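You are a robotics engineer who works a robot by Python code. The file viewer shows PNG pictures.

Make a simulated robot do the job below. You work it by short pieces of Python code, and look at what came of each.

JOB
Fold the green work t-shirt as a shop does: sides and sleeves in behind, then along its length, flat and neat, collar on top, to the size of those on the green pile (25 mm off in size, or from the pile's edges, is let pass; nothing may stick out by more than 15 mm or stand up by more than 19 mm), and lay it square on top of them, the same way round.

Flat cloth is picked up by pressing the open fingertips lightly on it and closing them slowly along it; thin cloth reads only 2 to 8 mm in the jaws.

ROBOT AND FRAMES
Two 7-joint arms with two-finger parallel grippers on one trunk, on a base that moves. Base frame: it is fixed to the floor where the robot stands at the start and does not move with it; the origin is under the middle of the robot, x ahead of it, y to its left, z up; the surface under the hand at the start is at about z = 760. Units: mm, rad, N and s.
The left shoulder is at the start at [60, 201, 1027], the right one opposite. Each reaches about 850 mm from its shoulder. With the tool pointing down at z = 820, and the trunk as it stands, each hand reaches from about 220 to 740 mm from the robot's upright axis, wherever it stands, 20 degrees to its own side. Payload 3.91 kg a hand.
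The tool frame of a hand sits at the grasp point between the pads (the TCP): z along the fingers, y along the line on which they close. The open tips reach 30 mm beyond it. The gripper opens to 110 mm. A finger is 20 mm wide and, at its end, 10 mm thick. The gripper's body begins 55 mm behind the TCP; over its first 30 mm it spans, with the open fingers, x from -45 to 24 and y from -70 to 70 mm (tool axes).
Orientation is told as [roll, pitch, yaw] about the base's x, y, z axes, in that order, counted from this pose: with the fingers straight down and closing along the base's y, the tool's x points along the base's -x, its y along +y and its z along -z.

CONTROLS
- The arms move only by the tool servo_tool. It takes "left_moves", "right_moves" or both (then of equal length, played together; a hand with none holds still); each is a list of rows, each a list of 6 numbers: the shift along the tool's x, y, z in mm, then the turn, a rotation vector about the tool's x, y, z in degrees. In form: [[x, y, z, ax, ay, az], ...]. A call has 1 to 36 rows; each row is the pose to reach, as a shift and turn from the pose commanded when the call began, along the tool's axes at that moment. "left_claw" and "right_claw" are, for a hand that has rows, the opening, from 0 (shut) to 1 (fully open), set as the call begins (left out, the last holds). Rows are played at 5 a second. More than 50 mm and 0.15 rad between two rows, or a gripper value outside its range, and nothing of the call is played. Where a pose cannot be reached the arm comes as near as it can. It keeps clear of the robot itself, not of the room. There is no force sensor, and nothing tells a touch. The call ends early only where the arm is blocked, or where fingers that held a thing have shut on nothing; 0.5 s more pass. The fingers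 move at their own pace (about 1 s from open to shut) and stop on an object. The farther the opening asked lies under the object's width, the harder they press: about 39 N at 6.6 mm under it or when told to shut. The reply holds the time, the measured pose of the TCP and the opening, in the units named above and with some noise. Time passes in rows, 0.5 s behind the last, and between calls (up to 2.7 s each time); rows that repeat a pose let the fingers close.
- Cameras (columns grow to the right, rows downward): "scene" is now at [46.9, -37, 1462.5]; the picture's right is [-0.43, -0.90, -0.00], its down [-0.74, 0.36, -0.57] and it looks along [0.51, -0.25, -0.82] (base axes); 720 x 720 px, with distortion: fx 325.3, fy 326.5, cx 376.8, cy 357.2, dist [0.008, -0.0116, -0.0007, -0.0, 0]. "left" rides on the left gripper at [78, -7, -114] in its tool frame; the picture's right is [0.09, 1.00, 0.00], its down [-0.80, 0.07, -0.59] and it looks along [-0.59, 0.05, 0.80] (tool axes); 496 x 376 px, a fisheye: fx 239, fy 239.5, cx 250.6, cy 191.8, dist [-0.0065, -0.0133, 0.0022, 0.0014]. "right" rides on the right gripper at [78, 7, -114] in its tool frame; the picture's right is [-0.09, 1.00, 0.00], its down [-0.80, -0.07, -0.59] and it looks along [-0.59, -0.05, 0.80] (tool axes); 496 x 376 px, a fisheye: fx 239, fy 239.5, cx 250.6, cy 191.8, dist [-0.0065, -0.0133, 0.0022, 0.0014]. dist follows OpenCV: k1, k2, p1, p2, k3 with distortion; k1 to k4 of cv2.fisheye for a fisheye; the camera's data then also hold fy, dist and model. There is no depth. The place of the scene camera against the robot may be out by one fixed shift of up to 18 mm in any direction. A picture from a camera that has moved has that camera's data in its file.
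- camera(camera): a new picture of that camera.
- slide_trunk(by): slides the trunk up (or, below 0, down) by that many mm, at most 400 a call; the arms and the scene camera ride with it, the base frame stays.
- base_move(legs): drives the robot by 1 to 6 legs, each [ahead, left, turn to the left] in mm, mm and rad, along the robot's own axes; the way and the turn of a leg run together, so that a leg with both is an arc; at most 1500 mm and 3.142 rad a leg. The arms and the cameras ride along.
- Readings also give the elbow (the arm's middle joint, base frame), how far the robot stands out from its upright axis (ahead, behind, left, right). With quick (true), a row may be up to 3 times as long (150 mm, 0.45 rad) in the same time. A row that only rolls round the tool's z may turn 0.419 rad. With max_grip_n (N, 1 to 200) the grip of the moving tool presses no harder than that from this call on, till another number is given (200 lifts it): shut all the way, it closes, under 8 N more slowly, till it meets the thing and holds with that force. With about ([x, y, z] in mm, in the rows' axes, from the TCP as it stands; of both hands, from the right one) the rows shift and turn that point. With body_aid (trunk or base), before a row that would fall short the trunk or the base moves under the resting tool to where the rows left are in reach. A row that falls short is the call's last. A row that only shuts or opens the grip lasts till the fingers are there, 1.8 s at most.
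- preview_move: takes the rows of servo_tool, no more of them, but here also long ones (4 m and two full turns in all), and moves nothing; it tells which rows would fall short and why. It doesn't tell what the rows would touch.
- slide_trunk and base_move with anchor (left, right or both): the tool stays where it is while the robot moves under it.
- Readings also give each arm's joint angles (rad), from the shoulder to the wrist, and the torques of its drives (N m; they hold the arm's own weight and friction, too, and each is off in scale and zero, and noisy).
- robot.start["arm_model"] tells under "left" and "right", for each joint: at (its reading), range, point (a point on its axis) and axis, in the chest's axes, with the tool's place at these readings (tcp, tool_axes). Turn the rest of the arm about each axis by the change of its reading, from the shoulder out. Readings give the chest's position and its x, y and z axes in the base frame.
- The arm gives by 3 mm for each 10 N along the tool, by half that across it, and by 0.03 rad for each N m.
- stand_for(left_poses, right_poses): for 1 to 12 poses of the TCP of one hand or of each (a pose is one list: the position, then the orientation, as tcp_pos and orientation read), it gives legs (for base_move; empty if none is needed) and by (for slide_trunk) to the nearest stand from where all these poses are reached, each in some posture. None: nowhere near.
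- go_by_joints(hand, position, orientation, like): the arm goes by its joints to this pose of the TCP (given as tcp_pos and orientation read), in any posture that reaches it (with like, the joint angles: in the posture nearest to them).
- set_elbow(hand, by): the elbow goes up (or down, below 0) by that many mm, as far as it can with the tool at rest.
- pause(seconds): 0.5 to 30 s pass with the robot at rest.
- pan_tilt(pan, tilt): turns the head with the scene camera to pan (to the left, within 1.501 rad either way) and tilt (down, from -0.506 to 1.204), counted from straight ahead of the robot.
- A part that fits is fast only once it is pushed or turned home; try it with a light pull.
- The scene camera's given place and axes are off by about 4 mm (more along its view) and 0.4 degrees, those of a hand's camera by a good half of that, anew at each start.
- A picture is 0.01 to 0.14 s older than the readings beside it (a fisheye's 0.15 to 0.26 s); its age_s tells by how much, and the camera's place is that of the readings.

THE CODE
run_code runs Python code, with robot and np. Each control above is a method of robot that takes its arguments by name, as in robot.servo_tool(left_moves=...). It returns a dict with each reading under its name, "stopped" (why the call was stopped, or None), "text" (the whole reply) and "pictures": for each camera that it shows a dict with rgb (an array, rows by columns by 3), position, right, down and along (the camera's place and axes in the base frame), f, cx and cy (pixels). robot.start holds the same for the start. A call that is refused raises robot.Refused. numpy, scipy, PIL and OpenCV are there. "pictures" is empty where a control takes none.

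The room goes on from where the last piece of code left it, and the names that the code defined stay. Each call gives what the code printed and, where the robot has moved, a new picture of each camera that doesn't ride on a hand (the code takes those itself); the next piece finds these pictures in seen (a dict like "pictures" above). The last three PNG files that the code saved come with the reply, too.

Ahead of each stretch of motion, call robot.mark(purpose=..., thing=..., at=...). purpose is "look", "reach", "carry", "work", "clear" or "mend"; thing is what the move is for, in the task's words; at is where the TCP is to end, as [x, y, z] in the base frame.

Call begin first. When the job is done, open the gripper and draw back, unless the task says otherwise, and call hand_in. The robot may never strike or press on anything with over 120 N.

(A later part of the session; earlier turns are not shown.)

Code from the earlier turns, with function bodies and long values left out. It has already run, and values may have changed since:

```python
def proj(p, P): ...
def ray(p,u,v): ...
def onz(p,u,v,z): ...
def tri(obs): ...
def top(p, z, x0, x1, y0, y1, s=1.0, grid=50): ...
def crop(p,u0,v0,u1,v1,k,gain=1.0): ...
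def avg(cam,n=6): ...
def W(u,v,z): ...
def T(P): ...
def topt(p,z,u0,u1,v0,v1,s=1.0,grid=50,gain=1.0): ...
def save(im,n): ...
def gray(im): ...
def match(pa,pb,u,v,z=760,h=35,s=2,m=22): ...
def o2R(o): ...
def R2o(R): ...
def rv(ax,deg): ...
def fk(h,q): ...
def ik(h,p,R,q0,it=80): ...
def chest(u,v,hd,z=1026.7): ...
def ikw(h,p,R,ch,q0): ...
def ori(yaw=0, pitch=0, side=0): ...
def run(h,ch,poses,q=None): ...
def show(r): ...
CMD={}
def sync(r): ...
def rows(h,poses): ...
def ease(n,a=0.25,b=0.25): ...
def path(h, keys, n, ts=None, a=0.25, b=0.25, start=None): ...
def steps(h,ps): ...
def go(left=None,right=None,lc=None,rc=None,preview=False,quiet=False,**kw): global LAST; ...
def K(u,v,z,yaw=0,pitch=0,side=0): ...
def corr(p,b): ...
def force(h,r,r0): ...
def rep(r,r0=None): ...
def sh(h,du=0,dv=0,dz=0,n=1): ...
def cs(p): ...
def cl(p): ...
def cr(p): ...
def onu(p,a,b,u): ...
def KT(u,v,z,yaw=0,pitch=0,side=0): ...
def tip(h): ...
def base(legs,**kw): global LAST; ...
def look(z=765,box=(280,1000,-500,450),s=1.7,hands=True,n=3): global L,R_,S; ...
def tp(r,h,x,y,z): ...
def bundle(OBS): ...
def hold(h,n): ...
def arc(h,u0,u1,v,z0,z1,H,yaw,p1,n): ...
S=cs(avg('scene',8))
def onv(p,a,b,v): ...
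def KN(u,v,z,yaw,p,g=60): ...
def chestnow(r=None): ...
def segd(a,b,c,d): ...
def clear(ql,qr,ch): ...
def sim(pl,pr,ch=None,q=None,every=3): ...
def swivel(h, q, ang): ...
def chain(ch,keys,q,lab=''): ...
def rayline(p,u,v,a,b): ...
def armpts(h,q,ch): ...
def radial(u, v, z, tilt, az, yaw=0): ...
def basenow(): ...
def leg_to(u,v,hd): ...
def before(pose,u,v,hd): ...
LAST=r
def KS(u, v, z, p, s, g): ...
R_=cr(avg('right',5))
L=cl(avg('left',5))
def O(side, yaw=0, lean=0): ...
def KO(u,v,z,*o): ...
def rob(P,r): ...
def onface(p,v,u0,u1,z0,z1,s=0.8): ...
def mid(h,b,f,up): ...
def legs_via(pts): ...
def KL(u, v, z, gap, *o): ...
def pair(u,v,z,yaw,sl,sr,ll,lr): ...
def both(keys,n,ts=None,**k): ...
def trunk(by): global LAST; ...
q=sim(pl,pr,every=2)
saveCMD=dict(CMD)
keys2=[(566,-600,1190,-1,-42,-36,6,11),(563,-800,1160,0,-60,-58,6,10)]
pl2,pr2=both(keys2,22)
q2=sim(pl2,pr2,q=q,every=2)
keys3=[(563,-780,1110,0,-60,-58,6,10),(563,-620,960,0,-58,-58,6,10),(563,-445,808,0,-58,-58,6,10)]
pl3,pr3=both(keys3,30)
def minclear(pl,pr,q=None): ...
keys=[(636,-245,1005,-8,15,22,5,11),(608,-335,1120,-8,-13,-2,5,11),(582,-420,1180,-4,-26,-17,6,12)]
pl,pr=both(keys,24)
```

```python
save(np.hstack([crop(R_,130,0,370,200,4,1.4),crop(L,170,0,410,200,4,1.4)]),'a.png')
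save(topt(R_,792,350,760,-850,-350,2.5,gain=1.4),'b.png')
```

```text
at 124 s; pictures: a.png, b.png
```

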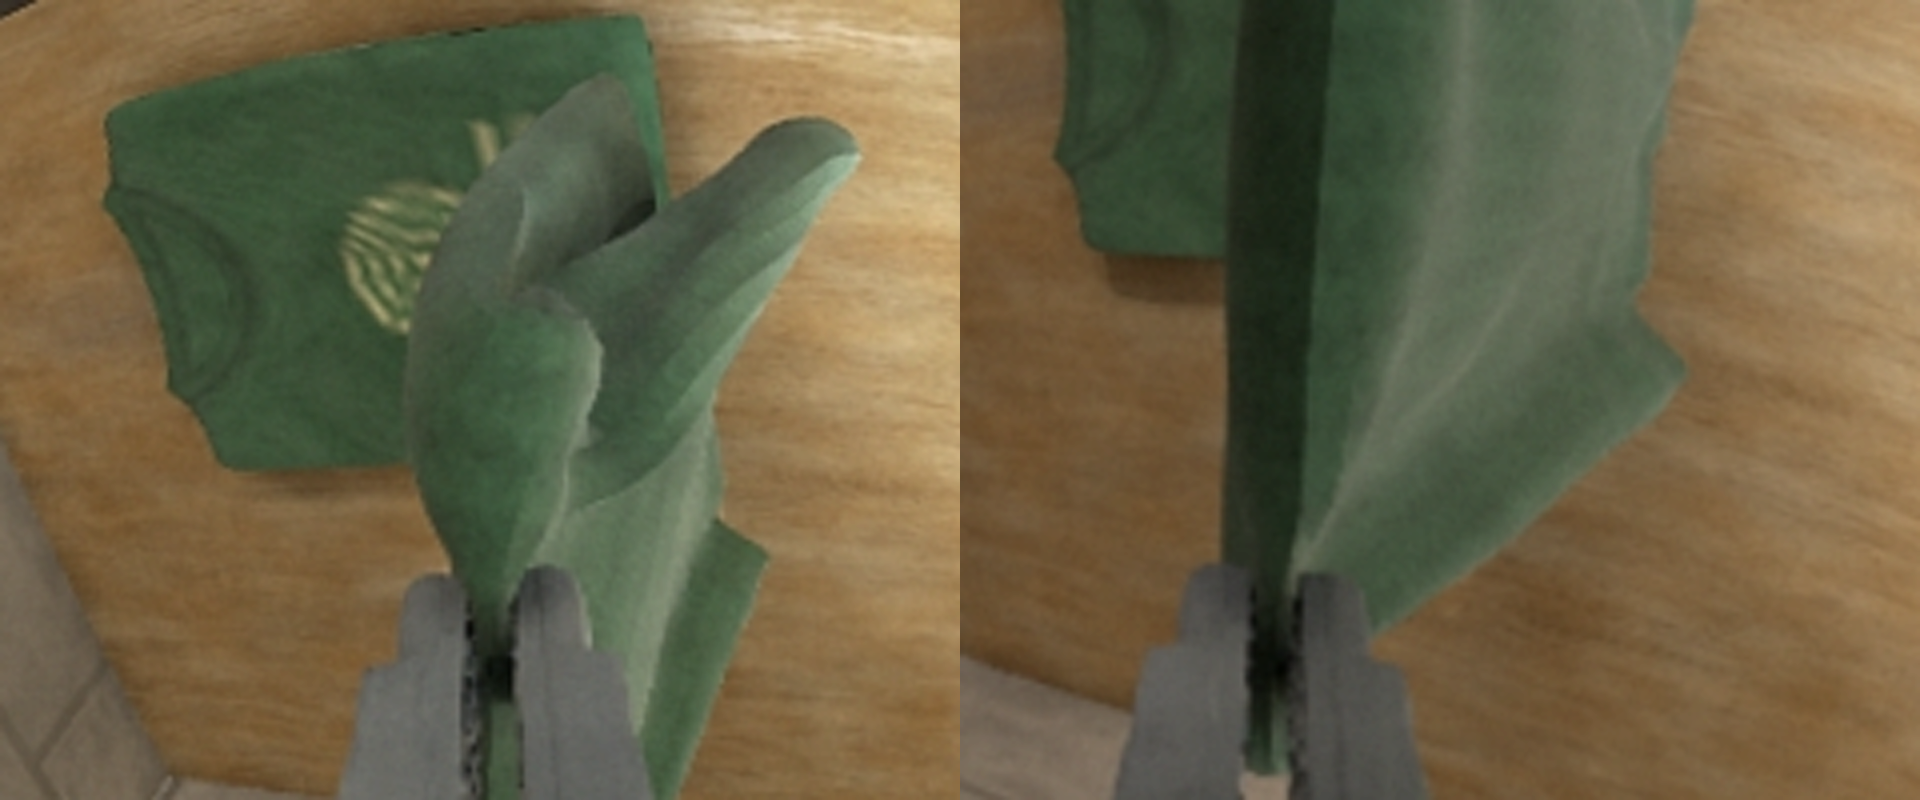

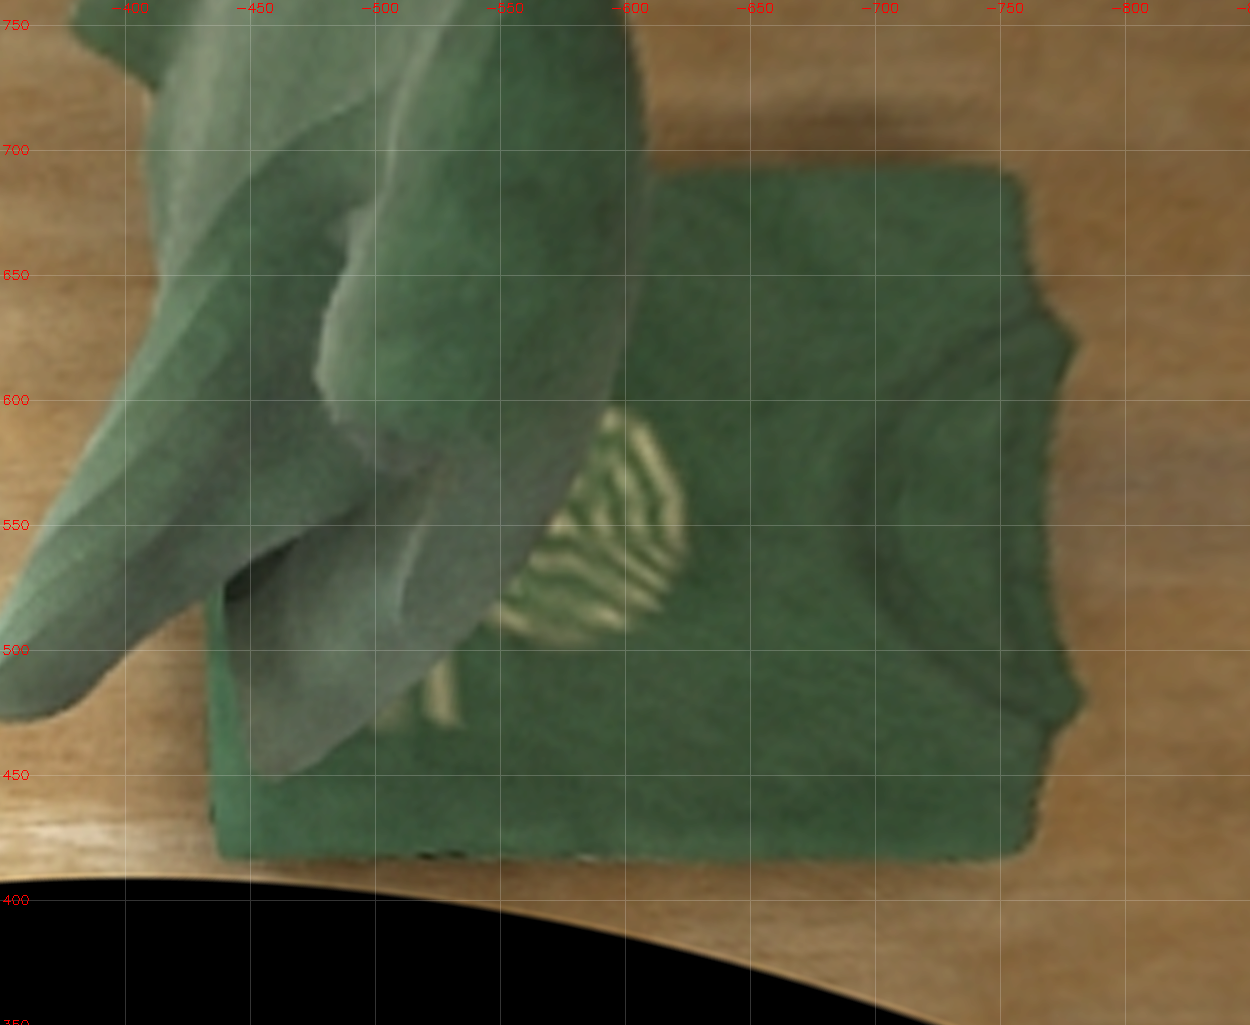

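```python
def sb(x,y): return (S,100+x/3,150+y/3)
def ra(x,y): return (R_,130+x/4,y/4)
def la(x,y): return (L,170+(x-960)/4,y/4)
for n,o in [('hem near',[sb(665,714),ra(815,120)]),('hem near L',[sb(645,708),ra(858,155)]),('sh near',[sb(768,680),ra(608,75)]),('hem far',[sb(545,535),ra(768,555),la(1685,372)]),('hem far2',[sb(582,538),ra(720,520),la(1637,310)])]:
    X,e=tri(o); print(n,T(X).round(),np.round(e,1))
print(T(tip('left')).round() if np.ndim(tip('left'))==1 else tip('left'),tip('right'))
```

```text
hem near [ 458. -355.  890.] [1.4 1.4]
hem near L [ 468. -341.  902.] [1.5 1.5]
sh near [ 441. -444.  869.] [1. 1.]
hem far [ 683. -376.  889.] [3.  2.2 2.3]
hem far2 [ 663. -401.  886.] [2.8 1.  1.8]
[ 784. -129. 1180.] [ 493.1 -413.8 1180. ]
at 124 s; pictures: none, as the robot has not moved
```

```python
ch=chestnow()
for side in (-60,-70,-78):
  for z in (1160,1120,1085):
    ql,qr=LAST['left_joint angles'],LAST['right_joint angles']
    best=None
    ks=[(570,-600,1180,-1,-42,-36,6,11)]+[(563,v,z,0,side,side+2,6,10) for v in range(-760,-900,-10)]
    for k in ks:
        a,b=pair(*k); ql,el=ikw('left',*a,ch,ql); qr,er=ikw('right',*b,ch,qr)
        if max(el,er)<1 and ql[3]>0.25 and qr[3]>0.25: best=(k[1],ql.round(2),qr.round(2),round(clear(ql,qr,ch)[0]))
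        else: break
    print(side,z,best)
print([j['range'] for j in robot.start['arm_model']['right']['joints']] if 'joints' in robot.start['arm_model']['right'] else robot.start['arm_model']['right'])
```

```text
-60 1160 (-800, array([ 0.02,  1.14, -0.14,  0.37,  0.47,  0.75,  0.68]), array([-0.65,  1.28, -0.24,  0.54, -1.  ,  1.  , -0.22]), 35)
-60 1120 (-810, array([ 0.04,  1.21, -0.12,  0.37,  0.49,  0.69,  0.63]), array([-0.63,  1.32, -0.26,  0.58, -1.02,  0.93, -0.15]), 35)
-60 1085 (-820, array([ 0.06,  1.29, -0.11,  0.31,  0.5 ,  0.67,  0.61]), array([-0.6 ,  1.37, -0.28,  0.58, -1.04,  0.89, -0.11]), 35)
-70 1160 (-830, array([ 0.06,  1.23, -0.02,  0.32,  0.59,  0.61,  0.51]), array([-0.65,  1.33, -0.35,  0.56, -1.14,  0.89, -0.09]), 35)
-70 1120 (-840, array([0.07, 1.32, 0.01, 0.26, 0.61, 0.59, 0.46]), array([-0.63,  1.38, -0.38,  0.57, -1.16,  0.85, -0.01]), 35)
-70 1085 (-840, array([0.1 , 1.34, 0.08, 0.31, 0.63, 0.53, 0.36]), array([-0.62,  1.43, -0.42,  0.6 , -1.18,  0.81,  0.07]), 35)
-78 1160 (-840, array([0.11, 1.25, 0.18, 0.38, 0.72, 0.49, 0.24]), array([-0.67,  1.36, -0.47,  0.61, -1.25,  0.84,  0.08]), 35)
-78 1120 (-850, array([0.12, 1.35, 0.22, 0.3 , 0.71, 0.49, 0.2 ]), array([-0.65,  1.43, -0.5 ,  0.6 , -1.27,  0.81,  0.16]), 35)
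-78 1085 (-850, array([0.15, 1.4 , 0.31, 0.31, 0.71, 0.46, 0.09]), array([-0.64,  1.48, -0.53,  0.61, -1.29,  0.79,  0.24]), 35)
{'at': [0.25779, -0.06999, -0.01414, 1.6825, -0.33999, 1.43763, -0.24208], 'range': [[-2.25147, 2.25147], [-1.46608, 2.05949], [-2.56563, 2.56563], [0.03491, 2.6529], [-2.86234, 2.86234], [-2.00713, 2.00713], [-3.00197, 3.00197]], 'point': [[58.6, -145.5, -150.7], [58.4, -200.5, 0.5], [51.4, -233.4, 96.1], [35.0, -310.2, 319.4], [131.1, -333.9, 306.4], [335.4, -384.4, 278.9], [335.6, -384.4, 208.9]], 'axis': [[0.0015, 0.3421, -0.9397], [0.2544, 0.9086, 0.3312], [-0.0691, -0.3245, 0.9434], [0.268, 0.9048, 0.3309], [0.9627, -0.2378, -0.1295], [0.2398, 0.9708, 0.0002], [0.0033, -0.0006, -1.0]], 'slides': [False, False, False, False, False, False, False], 'tcp': [336.0, -384.5, 73.9], 'tool_axes': [[-1.0, 0.0002, -0.0033], [0.0002, 1.0, -0.0006], [0.0033, -0.0006, -1.0]]}
at 124 s; pictures: none, as the robot has not moved
```

```python
keys2=[(567,-600,1178,-1,-44,-38,6,11),(563,-820,1155,0,-68,-66,6,10)]
pl,pr=both(keys2,20,a=0.25,b=0.35)
go(pl,pr,preview=True)
q=sim(pl,pr,every=5)
print(T(np.array(armpts('right',q[1],chestnow()))).round())
print(minclear(pl,pr))
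```

```text
left 20 max step [27.599  0.054]
right 20 max step [28.306  0.063]
every row is in reach
4 [ 661. -480. 1205.] [ 480. -476. 1207.] err 0 0 clear 38 (4, 3) [ 0.1   0.43 -0.28  1.18  0.24  1.02  0.5 ] [-0.96  1.1   0.02  0.7  -0.65  1.44 -0.  ]
9 [ 652. -615. 1197.] [ 471. -615. 1198.] err 0 0 clear 37 (4, 3) [ 0.07  0.65 -0.17  1.03  0.41  0.77  0.54] [-0.85  1.1  -0.12  0.77 -0.85  1.22 -0.12]
14 [ 649. -743. 1176.] [ 468. -745. 1178.] err 0 0 clear 36 (4, 3) [ 0.07  0.98 -0.03  0.69  0.54  0.59  0.5 ] [-0.73  1.22 -0.28  0.69 -1.05  0.98 -0.1 ]
19 [ 649. -792. 1166.] [ 469. -793. 1167.] err 0 0 clear 35 (4, 3) [ 0.06  1.18 -0.01  0.4   0.57  0.6   0.51] [-0.66  1.31 -0.34  0.59 -1.11  0.91 -0.09]
Traceback (most recent call last):
  File "code69", line 5, in <module>
    print(T(np.array(armpts('right',q[1],chestnow()))).round())
            ~~~~~~~~^^^^^^^^^^^^^^^^^^^^^^^^^^^^^^^^^
ValueError: setting an array element with a sequence. The requested array has an inhomogeneous shape after 2 dimensions. The detected shape was (5, 3) + inhomogeneous part.
at 124 s; pictures: scene
```

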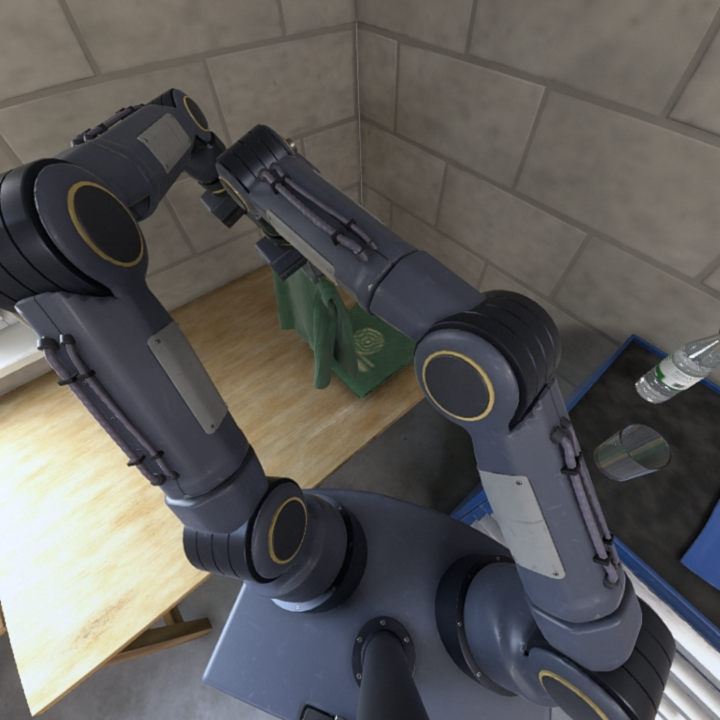

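```python
for s_ in armpts('right',q[1],chestnow()): print(T(s_[0]).round(),T(s_[1]).round(),s_[2])
el=T(armpts('right',q[1],chestnow())[0][1])
assert el[0]>130, el
robot.mark(purpose='carry',thing='green work t-shirt',at=((pl[-1][0]+pr[-1][0])/2).round().tolist())
r=go(pl,pr)
look(z=792,box=(300,1000,-1000,-250))
save(crop(S,250,150,560,460,4,1.4),'b.png')
save(np.hstack([crop(L,60,0,440,260,2.5,1.5),crop(R_,60,0,440,260,2.5,1.5)]),'a.png')
```

```text
[-112. -330. 1139.] [ 159. -465. 1289.] 50
[ 159. -465. 1289.] [ 433. -609. 1249.] 42
[ 433. -609. 1249.] [ 450. -694. 1211.] 40
[ 464. -731. 1238.] [ 464. -699. 1165.] 38
[ 370. -693. 1212.] [ 403. -664. 1224.] 26
left uvz [ 649.  -792.6 1166.8] z-axis [ 0.103 -0.923 -0.37 ] y-axis [-0.     0.371 -0.928] gap 6.0 q [0.07, 1.155, 0.016, 0.438, 0.565, 0.586, 0.49]
right uvz [ 468.3 -793.1 1166.9] z-axis [ 0.171 -0.899 -0.403] y-axis [-0.     0.409 -0.913] gap 5.7 q [-0.665, 1.3, -0.326, 0.604, -1.134, 0.916, -0.079]
base [  21.4 -171.5    0. ] hd -57.97 chest z 1138.0 t 129.5 stopped None
at 130 s; pictures: scene, c.png, b.png, a.png
```

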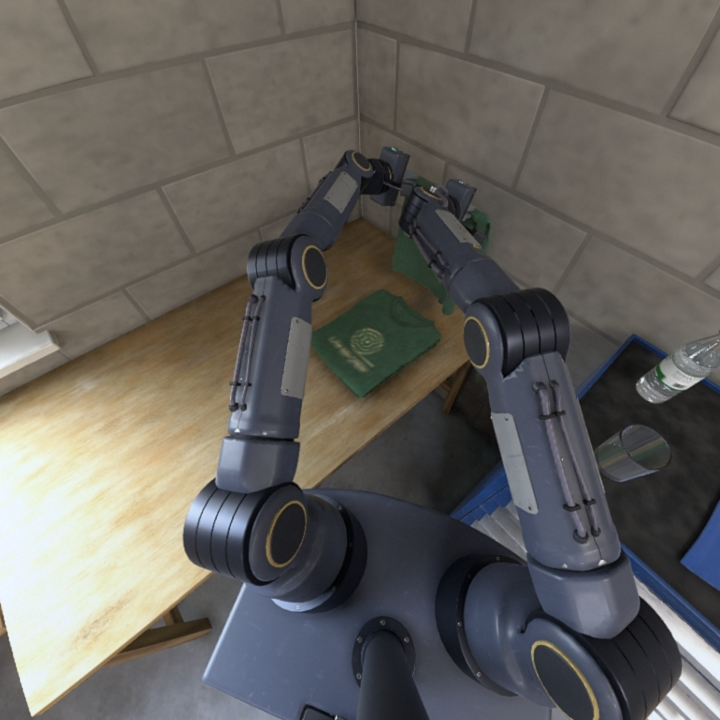

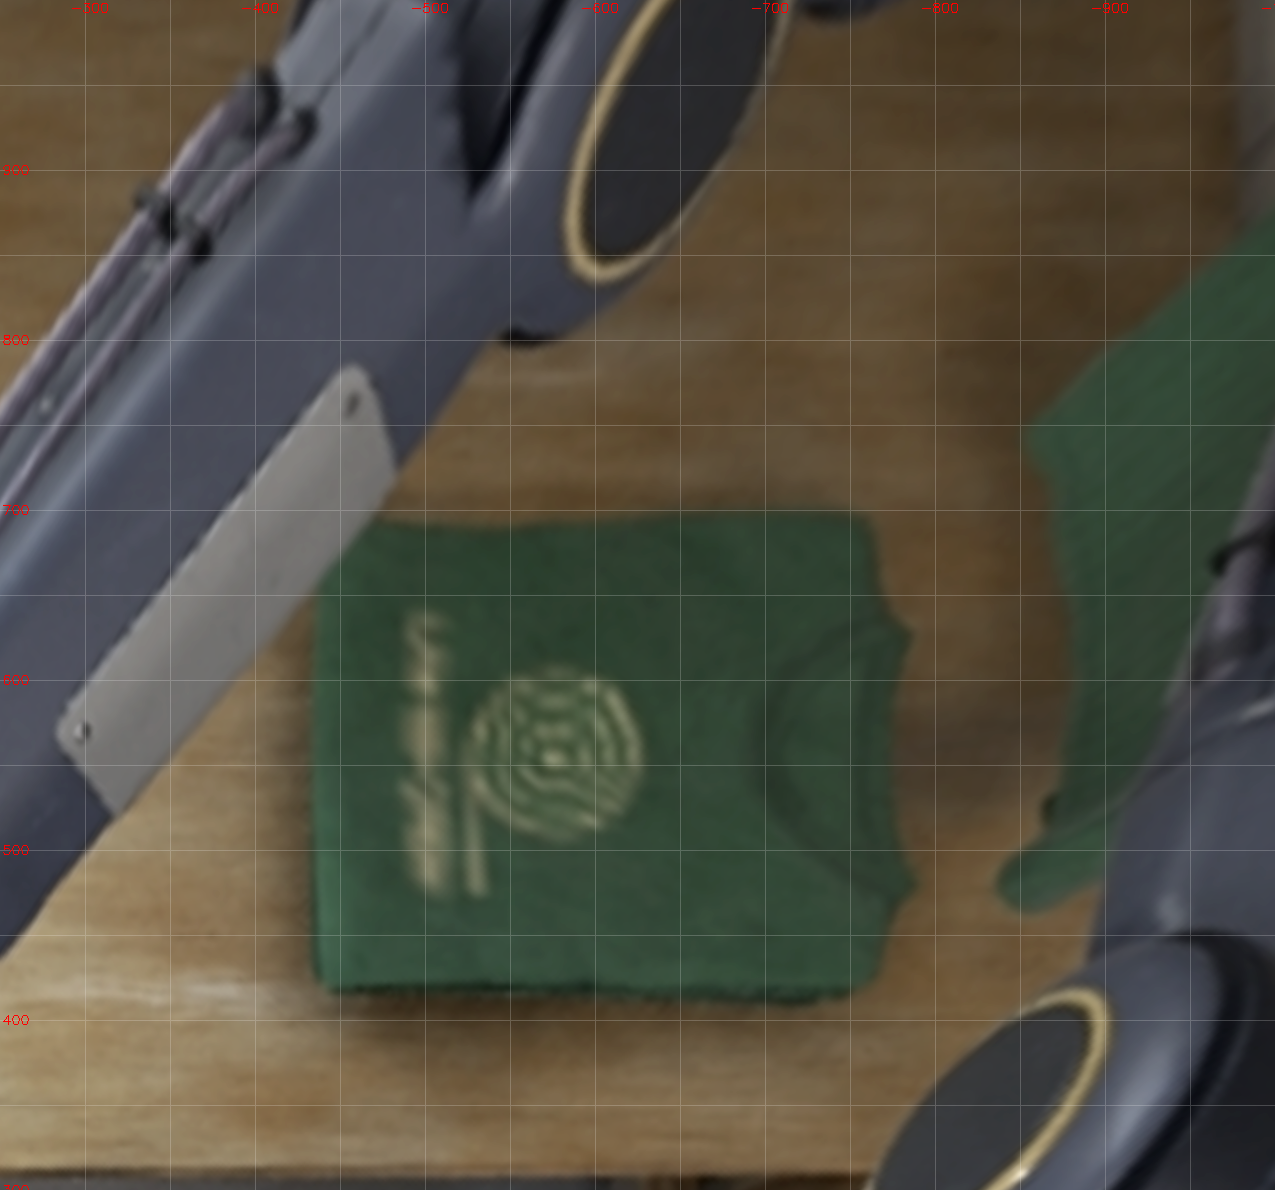

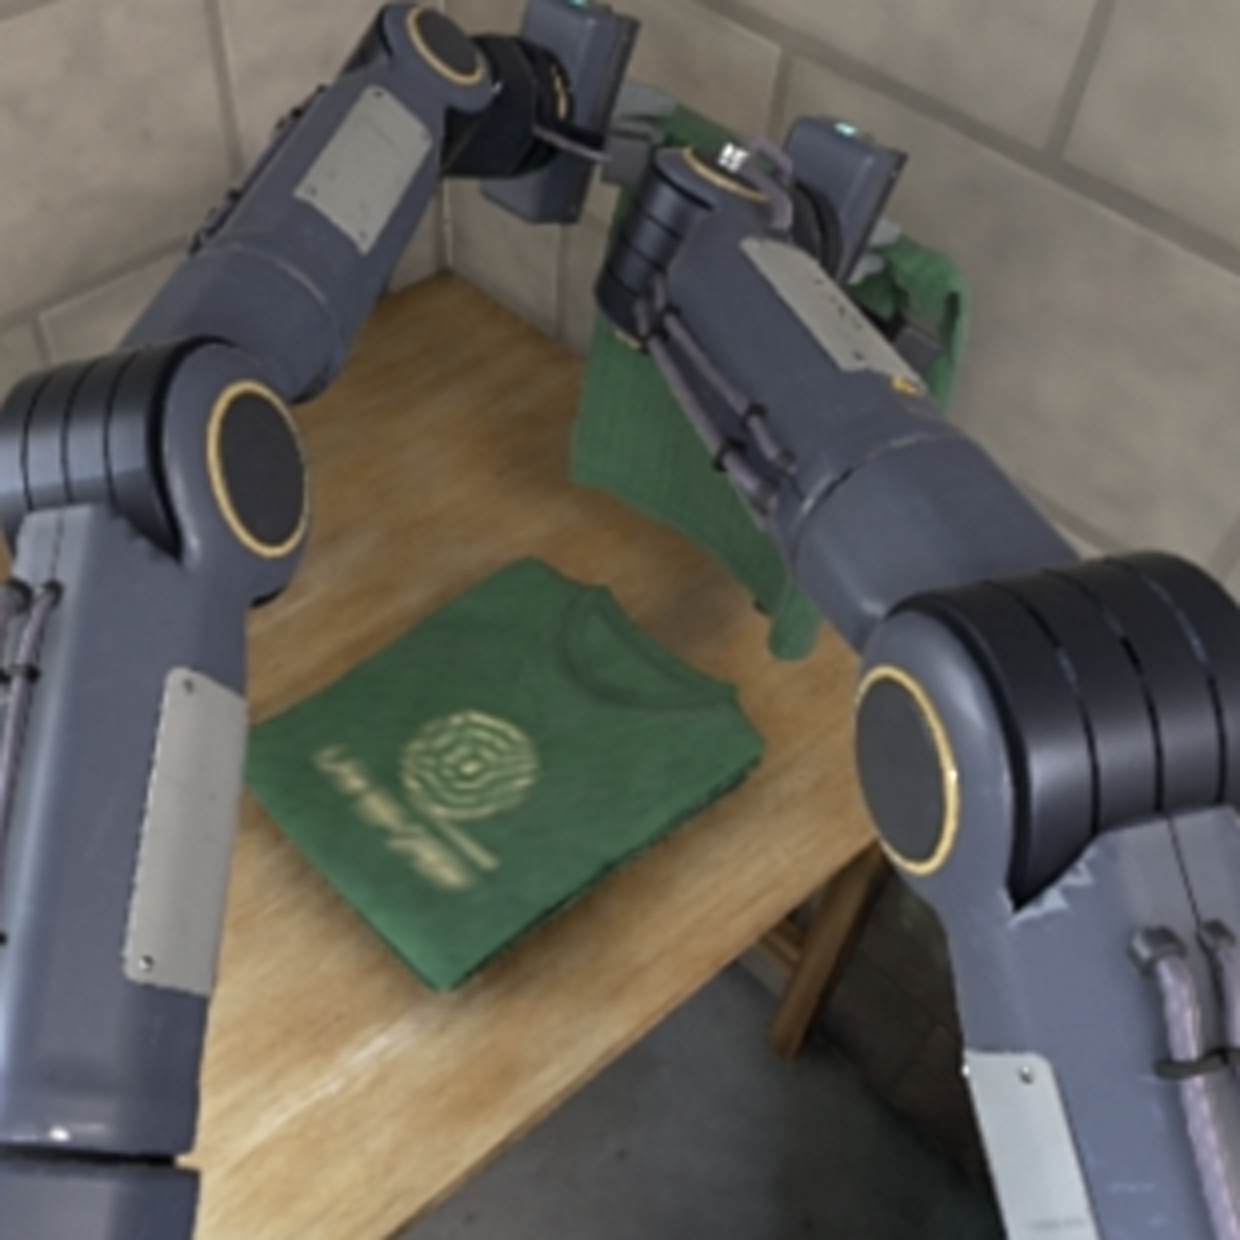

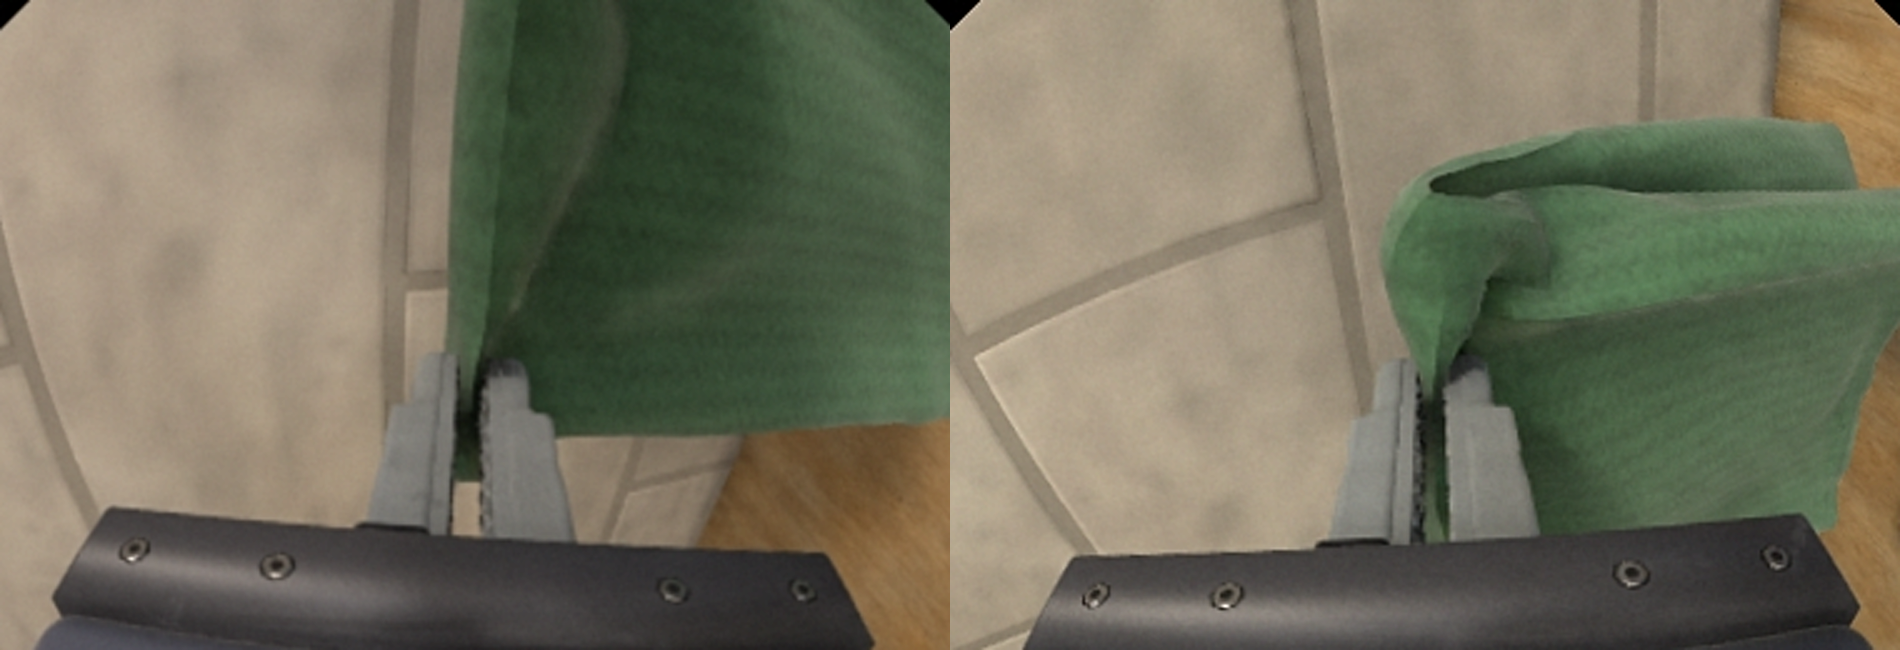

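```python
save(np.hstack([crop(L,256,0,496,260,4,1.5),crop(R_,256,0,496,260,4,1.5)]),'a.png')
for n,px in (('far',(393,270)),('near',(447.5,314.5))):
    print(n,[T(onz(S,*px,z)).round() for z in (850,865,880)])
X,e=tri([(S,393,270),(R_,413,211)]);print(T(X).round(),e)
```

```text
far [array([ 692., -805.,  850.]), array([ 680., -793.,  865.]), array([ 667., -780.,  880.])]
near [array([ 440., -797.,  850.]), array([ 433., -784.,  865.]), array([ 425., -772.,  880.])]
[ 675. -788.  871.] [np.float64(0.10178541161636126), np.float64(0.10178541161680063)]
at 130 s; pictures: a.png
```

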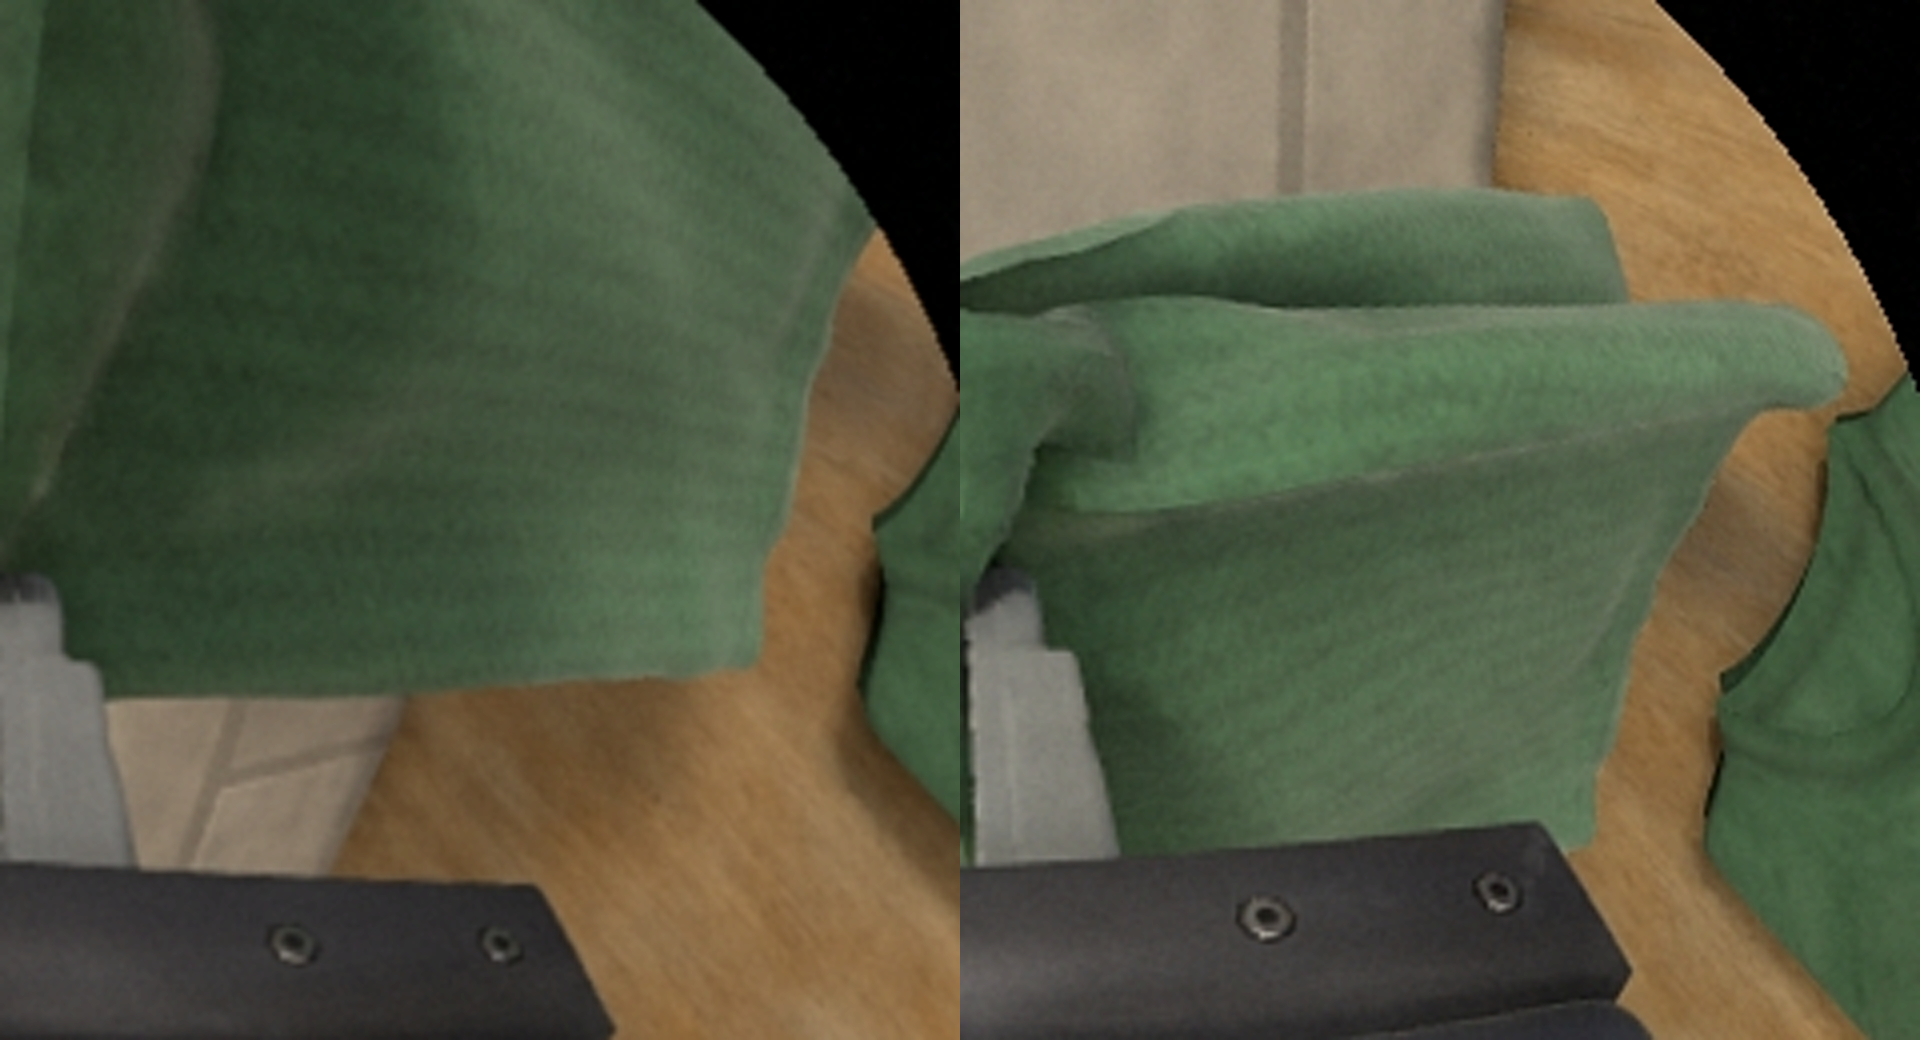

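```python
keys=[(563,-823,1095,0,-68,-66,6,10),(563,-813,1064,0,-67,-65,6,10),(563,-770,1044,0,-64,-62,6,10),(563,-665,988,0,-58,-58,6,10)]
pl,pr=both(keys,17,a=0.2,b=0.25)
go(pl,pr,preview=True)
print(minclear(pl,pr))
robot.mark(purpose='carry',thing='green work t-shirt',at=((pl[-1][0]+pr[-1][0])/2).round().tolist())
r=go(pl,pr)
look(z=795,box=(300,900,-950,-300),s=2)
save(crop(S,280,220,500,420,6,1.4),'b.png')
save(np.hstack([crop(L,150,0,496,260,2.8,1.5),crop(R_,150,0,496,260,2.8,1.5)]),'a.png')
```

```text
left 17 max step [20.789  0.022]
right 17 max step [20.792  0.022]
every row is in reach
(np.float64(35.0), np.float64(0.2))
left uvz [ 648.7 -639.3 1003.9] z-axis [ 0.107 -0.845 -0.524] y-axis [-0.     0.527 -0.85 ] gap 6.0 q [0.517, 0.956, 0.403, 1.248, 0.656, 0.237, -0.098]
right uvz [ 468.4 -640.9 1004.1] z-axis [ 0.175 -0.837 -0.519] y-axis [-0.     0.527 -0.85 ] gap 5.7 q [-0.915, 1.389, -0.384, 1.054, -1.161, 0.862, 0.456]
base [  21.4 -171.5    0. ] hd -57.97 chest z 1138.0 t 134.5 stopped None
at 135 s; pictures: scene, c.png, b.png, a.png
```

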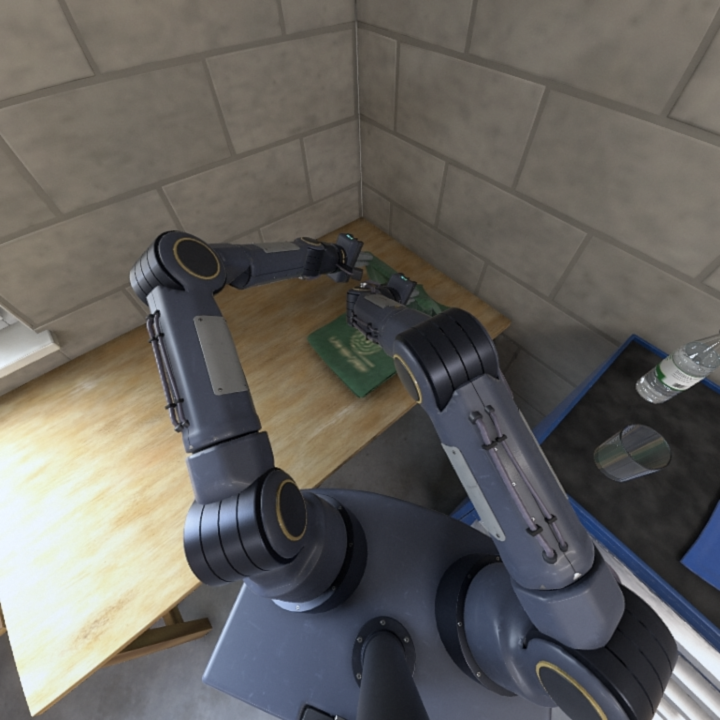

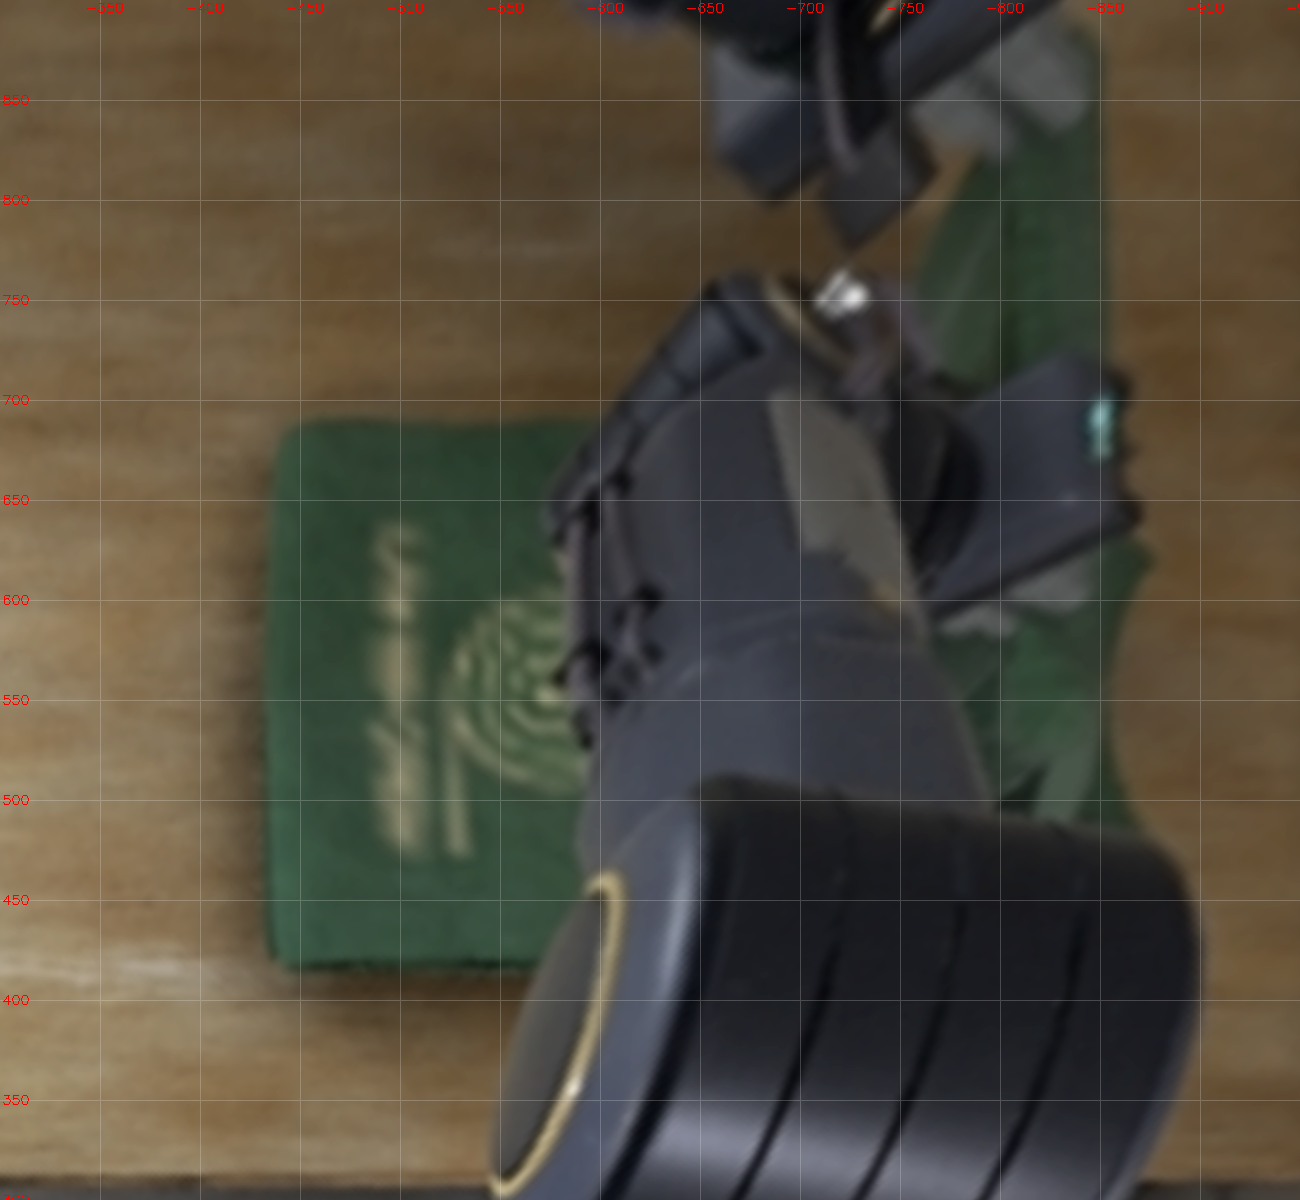

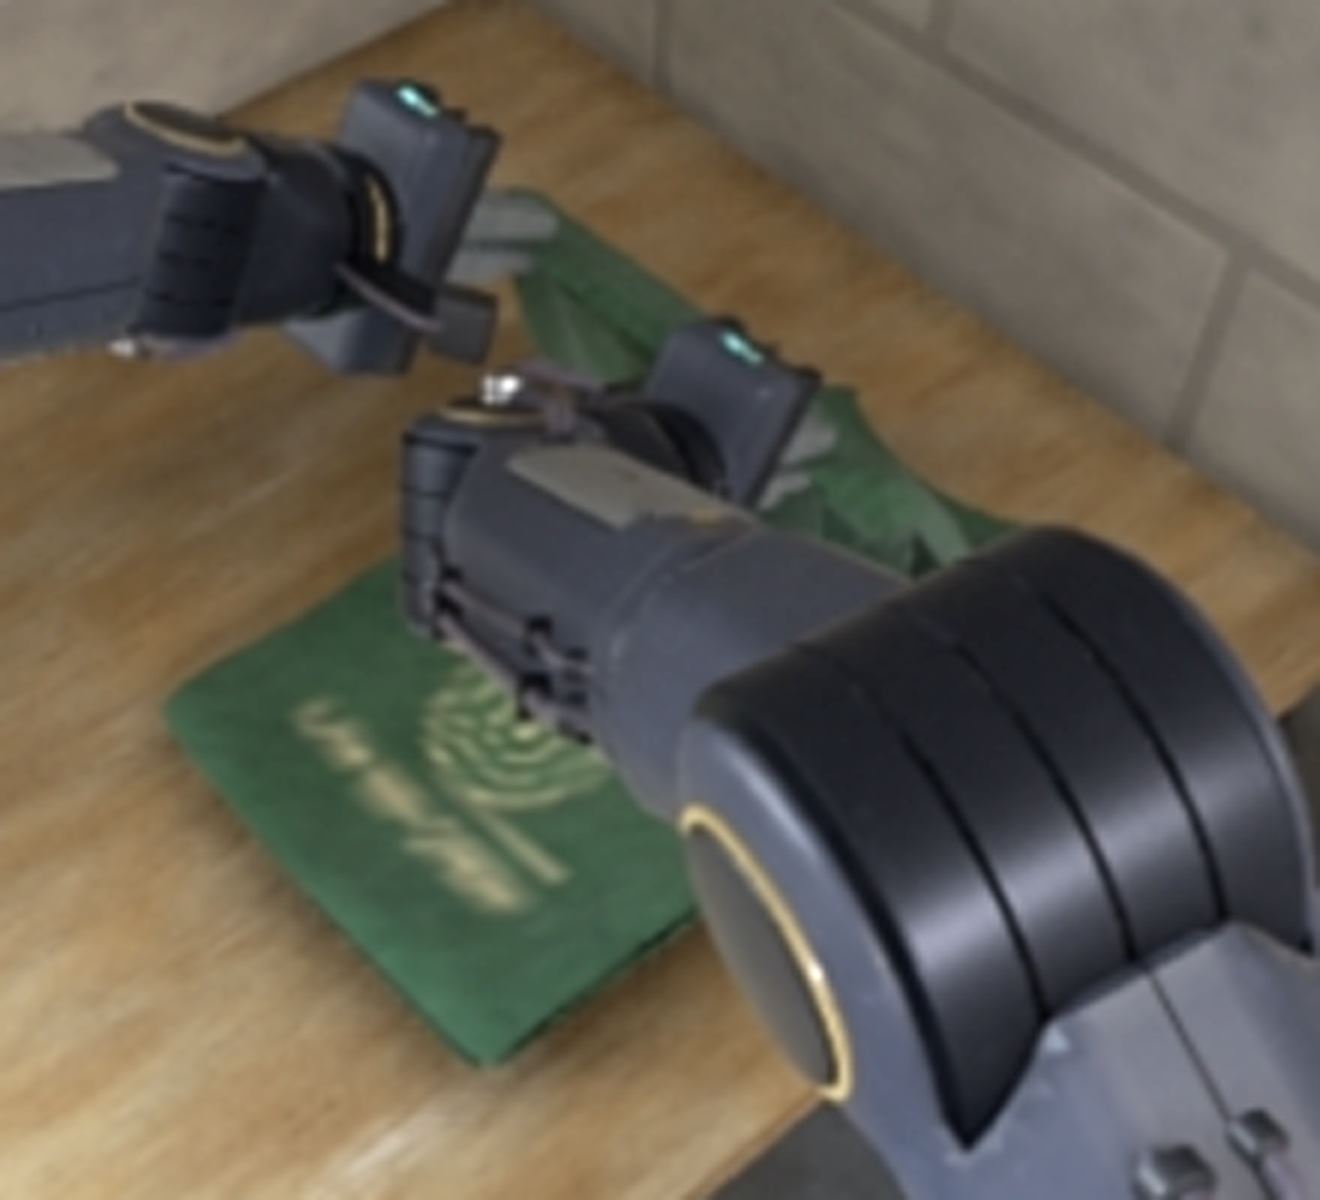

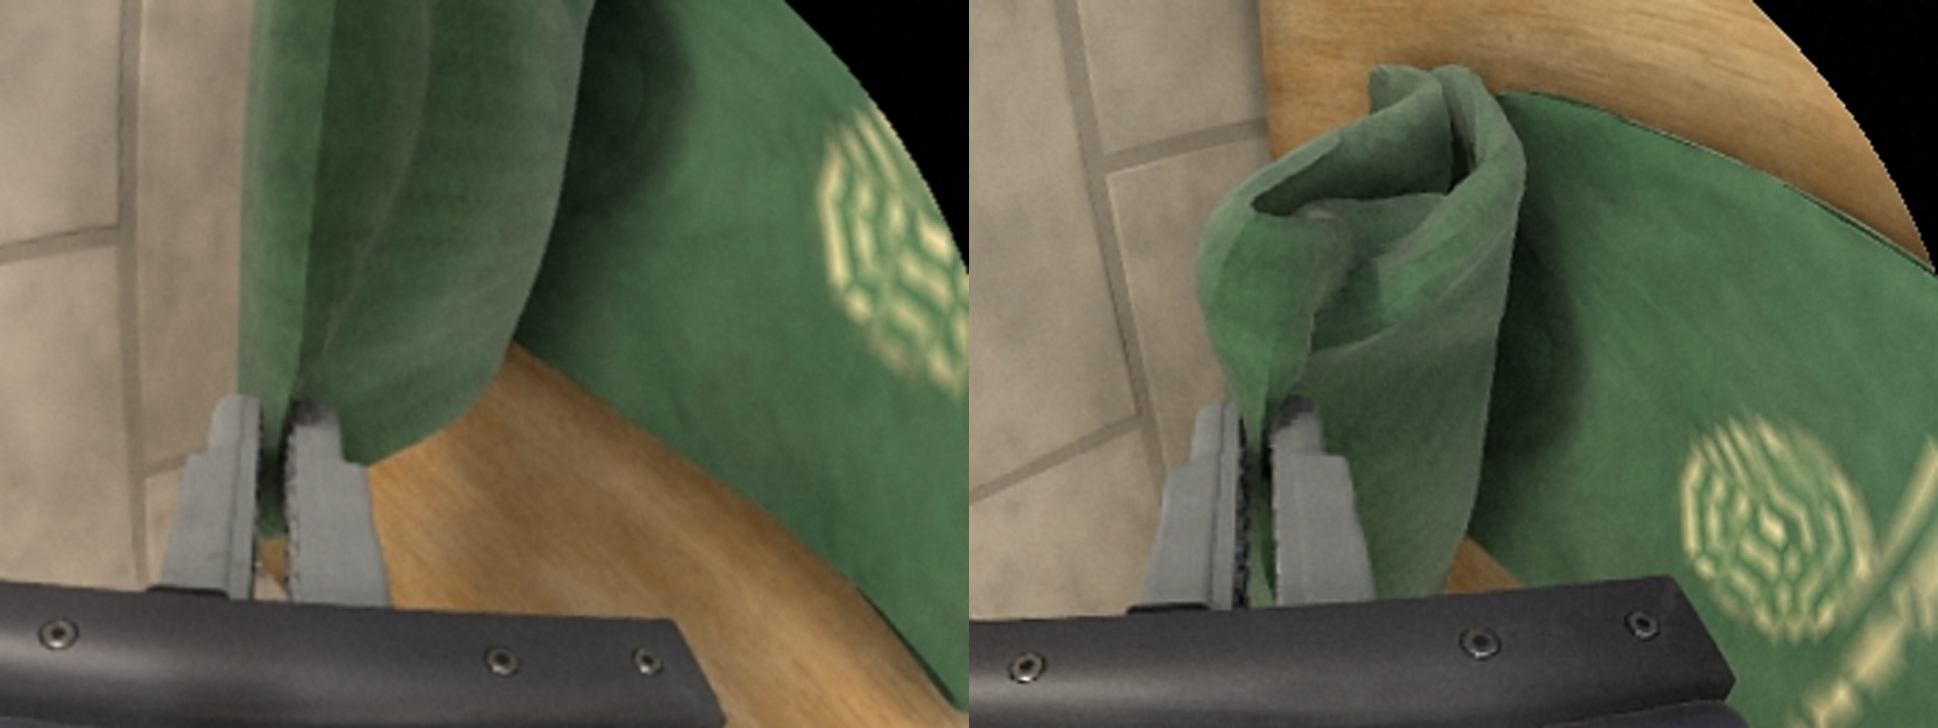

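```python
for n,px in (('hem near',(325.4,23.9)),('sh near',(296,24)),('pile',(150+(1520-969)/2.8,92/2.8))):
    print(n,[T(onz(R_,*px,z)).round() for z in (780,792,805)])
save(topt(R_,795,350,760,-900,-400,2.5,gain=1.4),'b.png')
```

```text
hem near [array([ 411., -793.,  780.]), array([ 409., -783.,  792.]), array([ 407., -771.,  805.])]
sh near [array([ 419., -855.,  780.]), array([ 417., -842.,  792.]), array([ 415., -828.,  805.])]
pile [array([ 417., -755.,  780.]), array([ 415., -746.,  792.]), array([ 413., -737.,  805.])]
at 135 s; pictures: b.png
```

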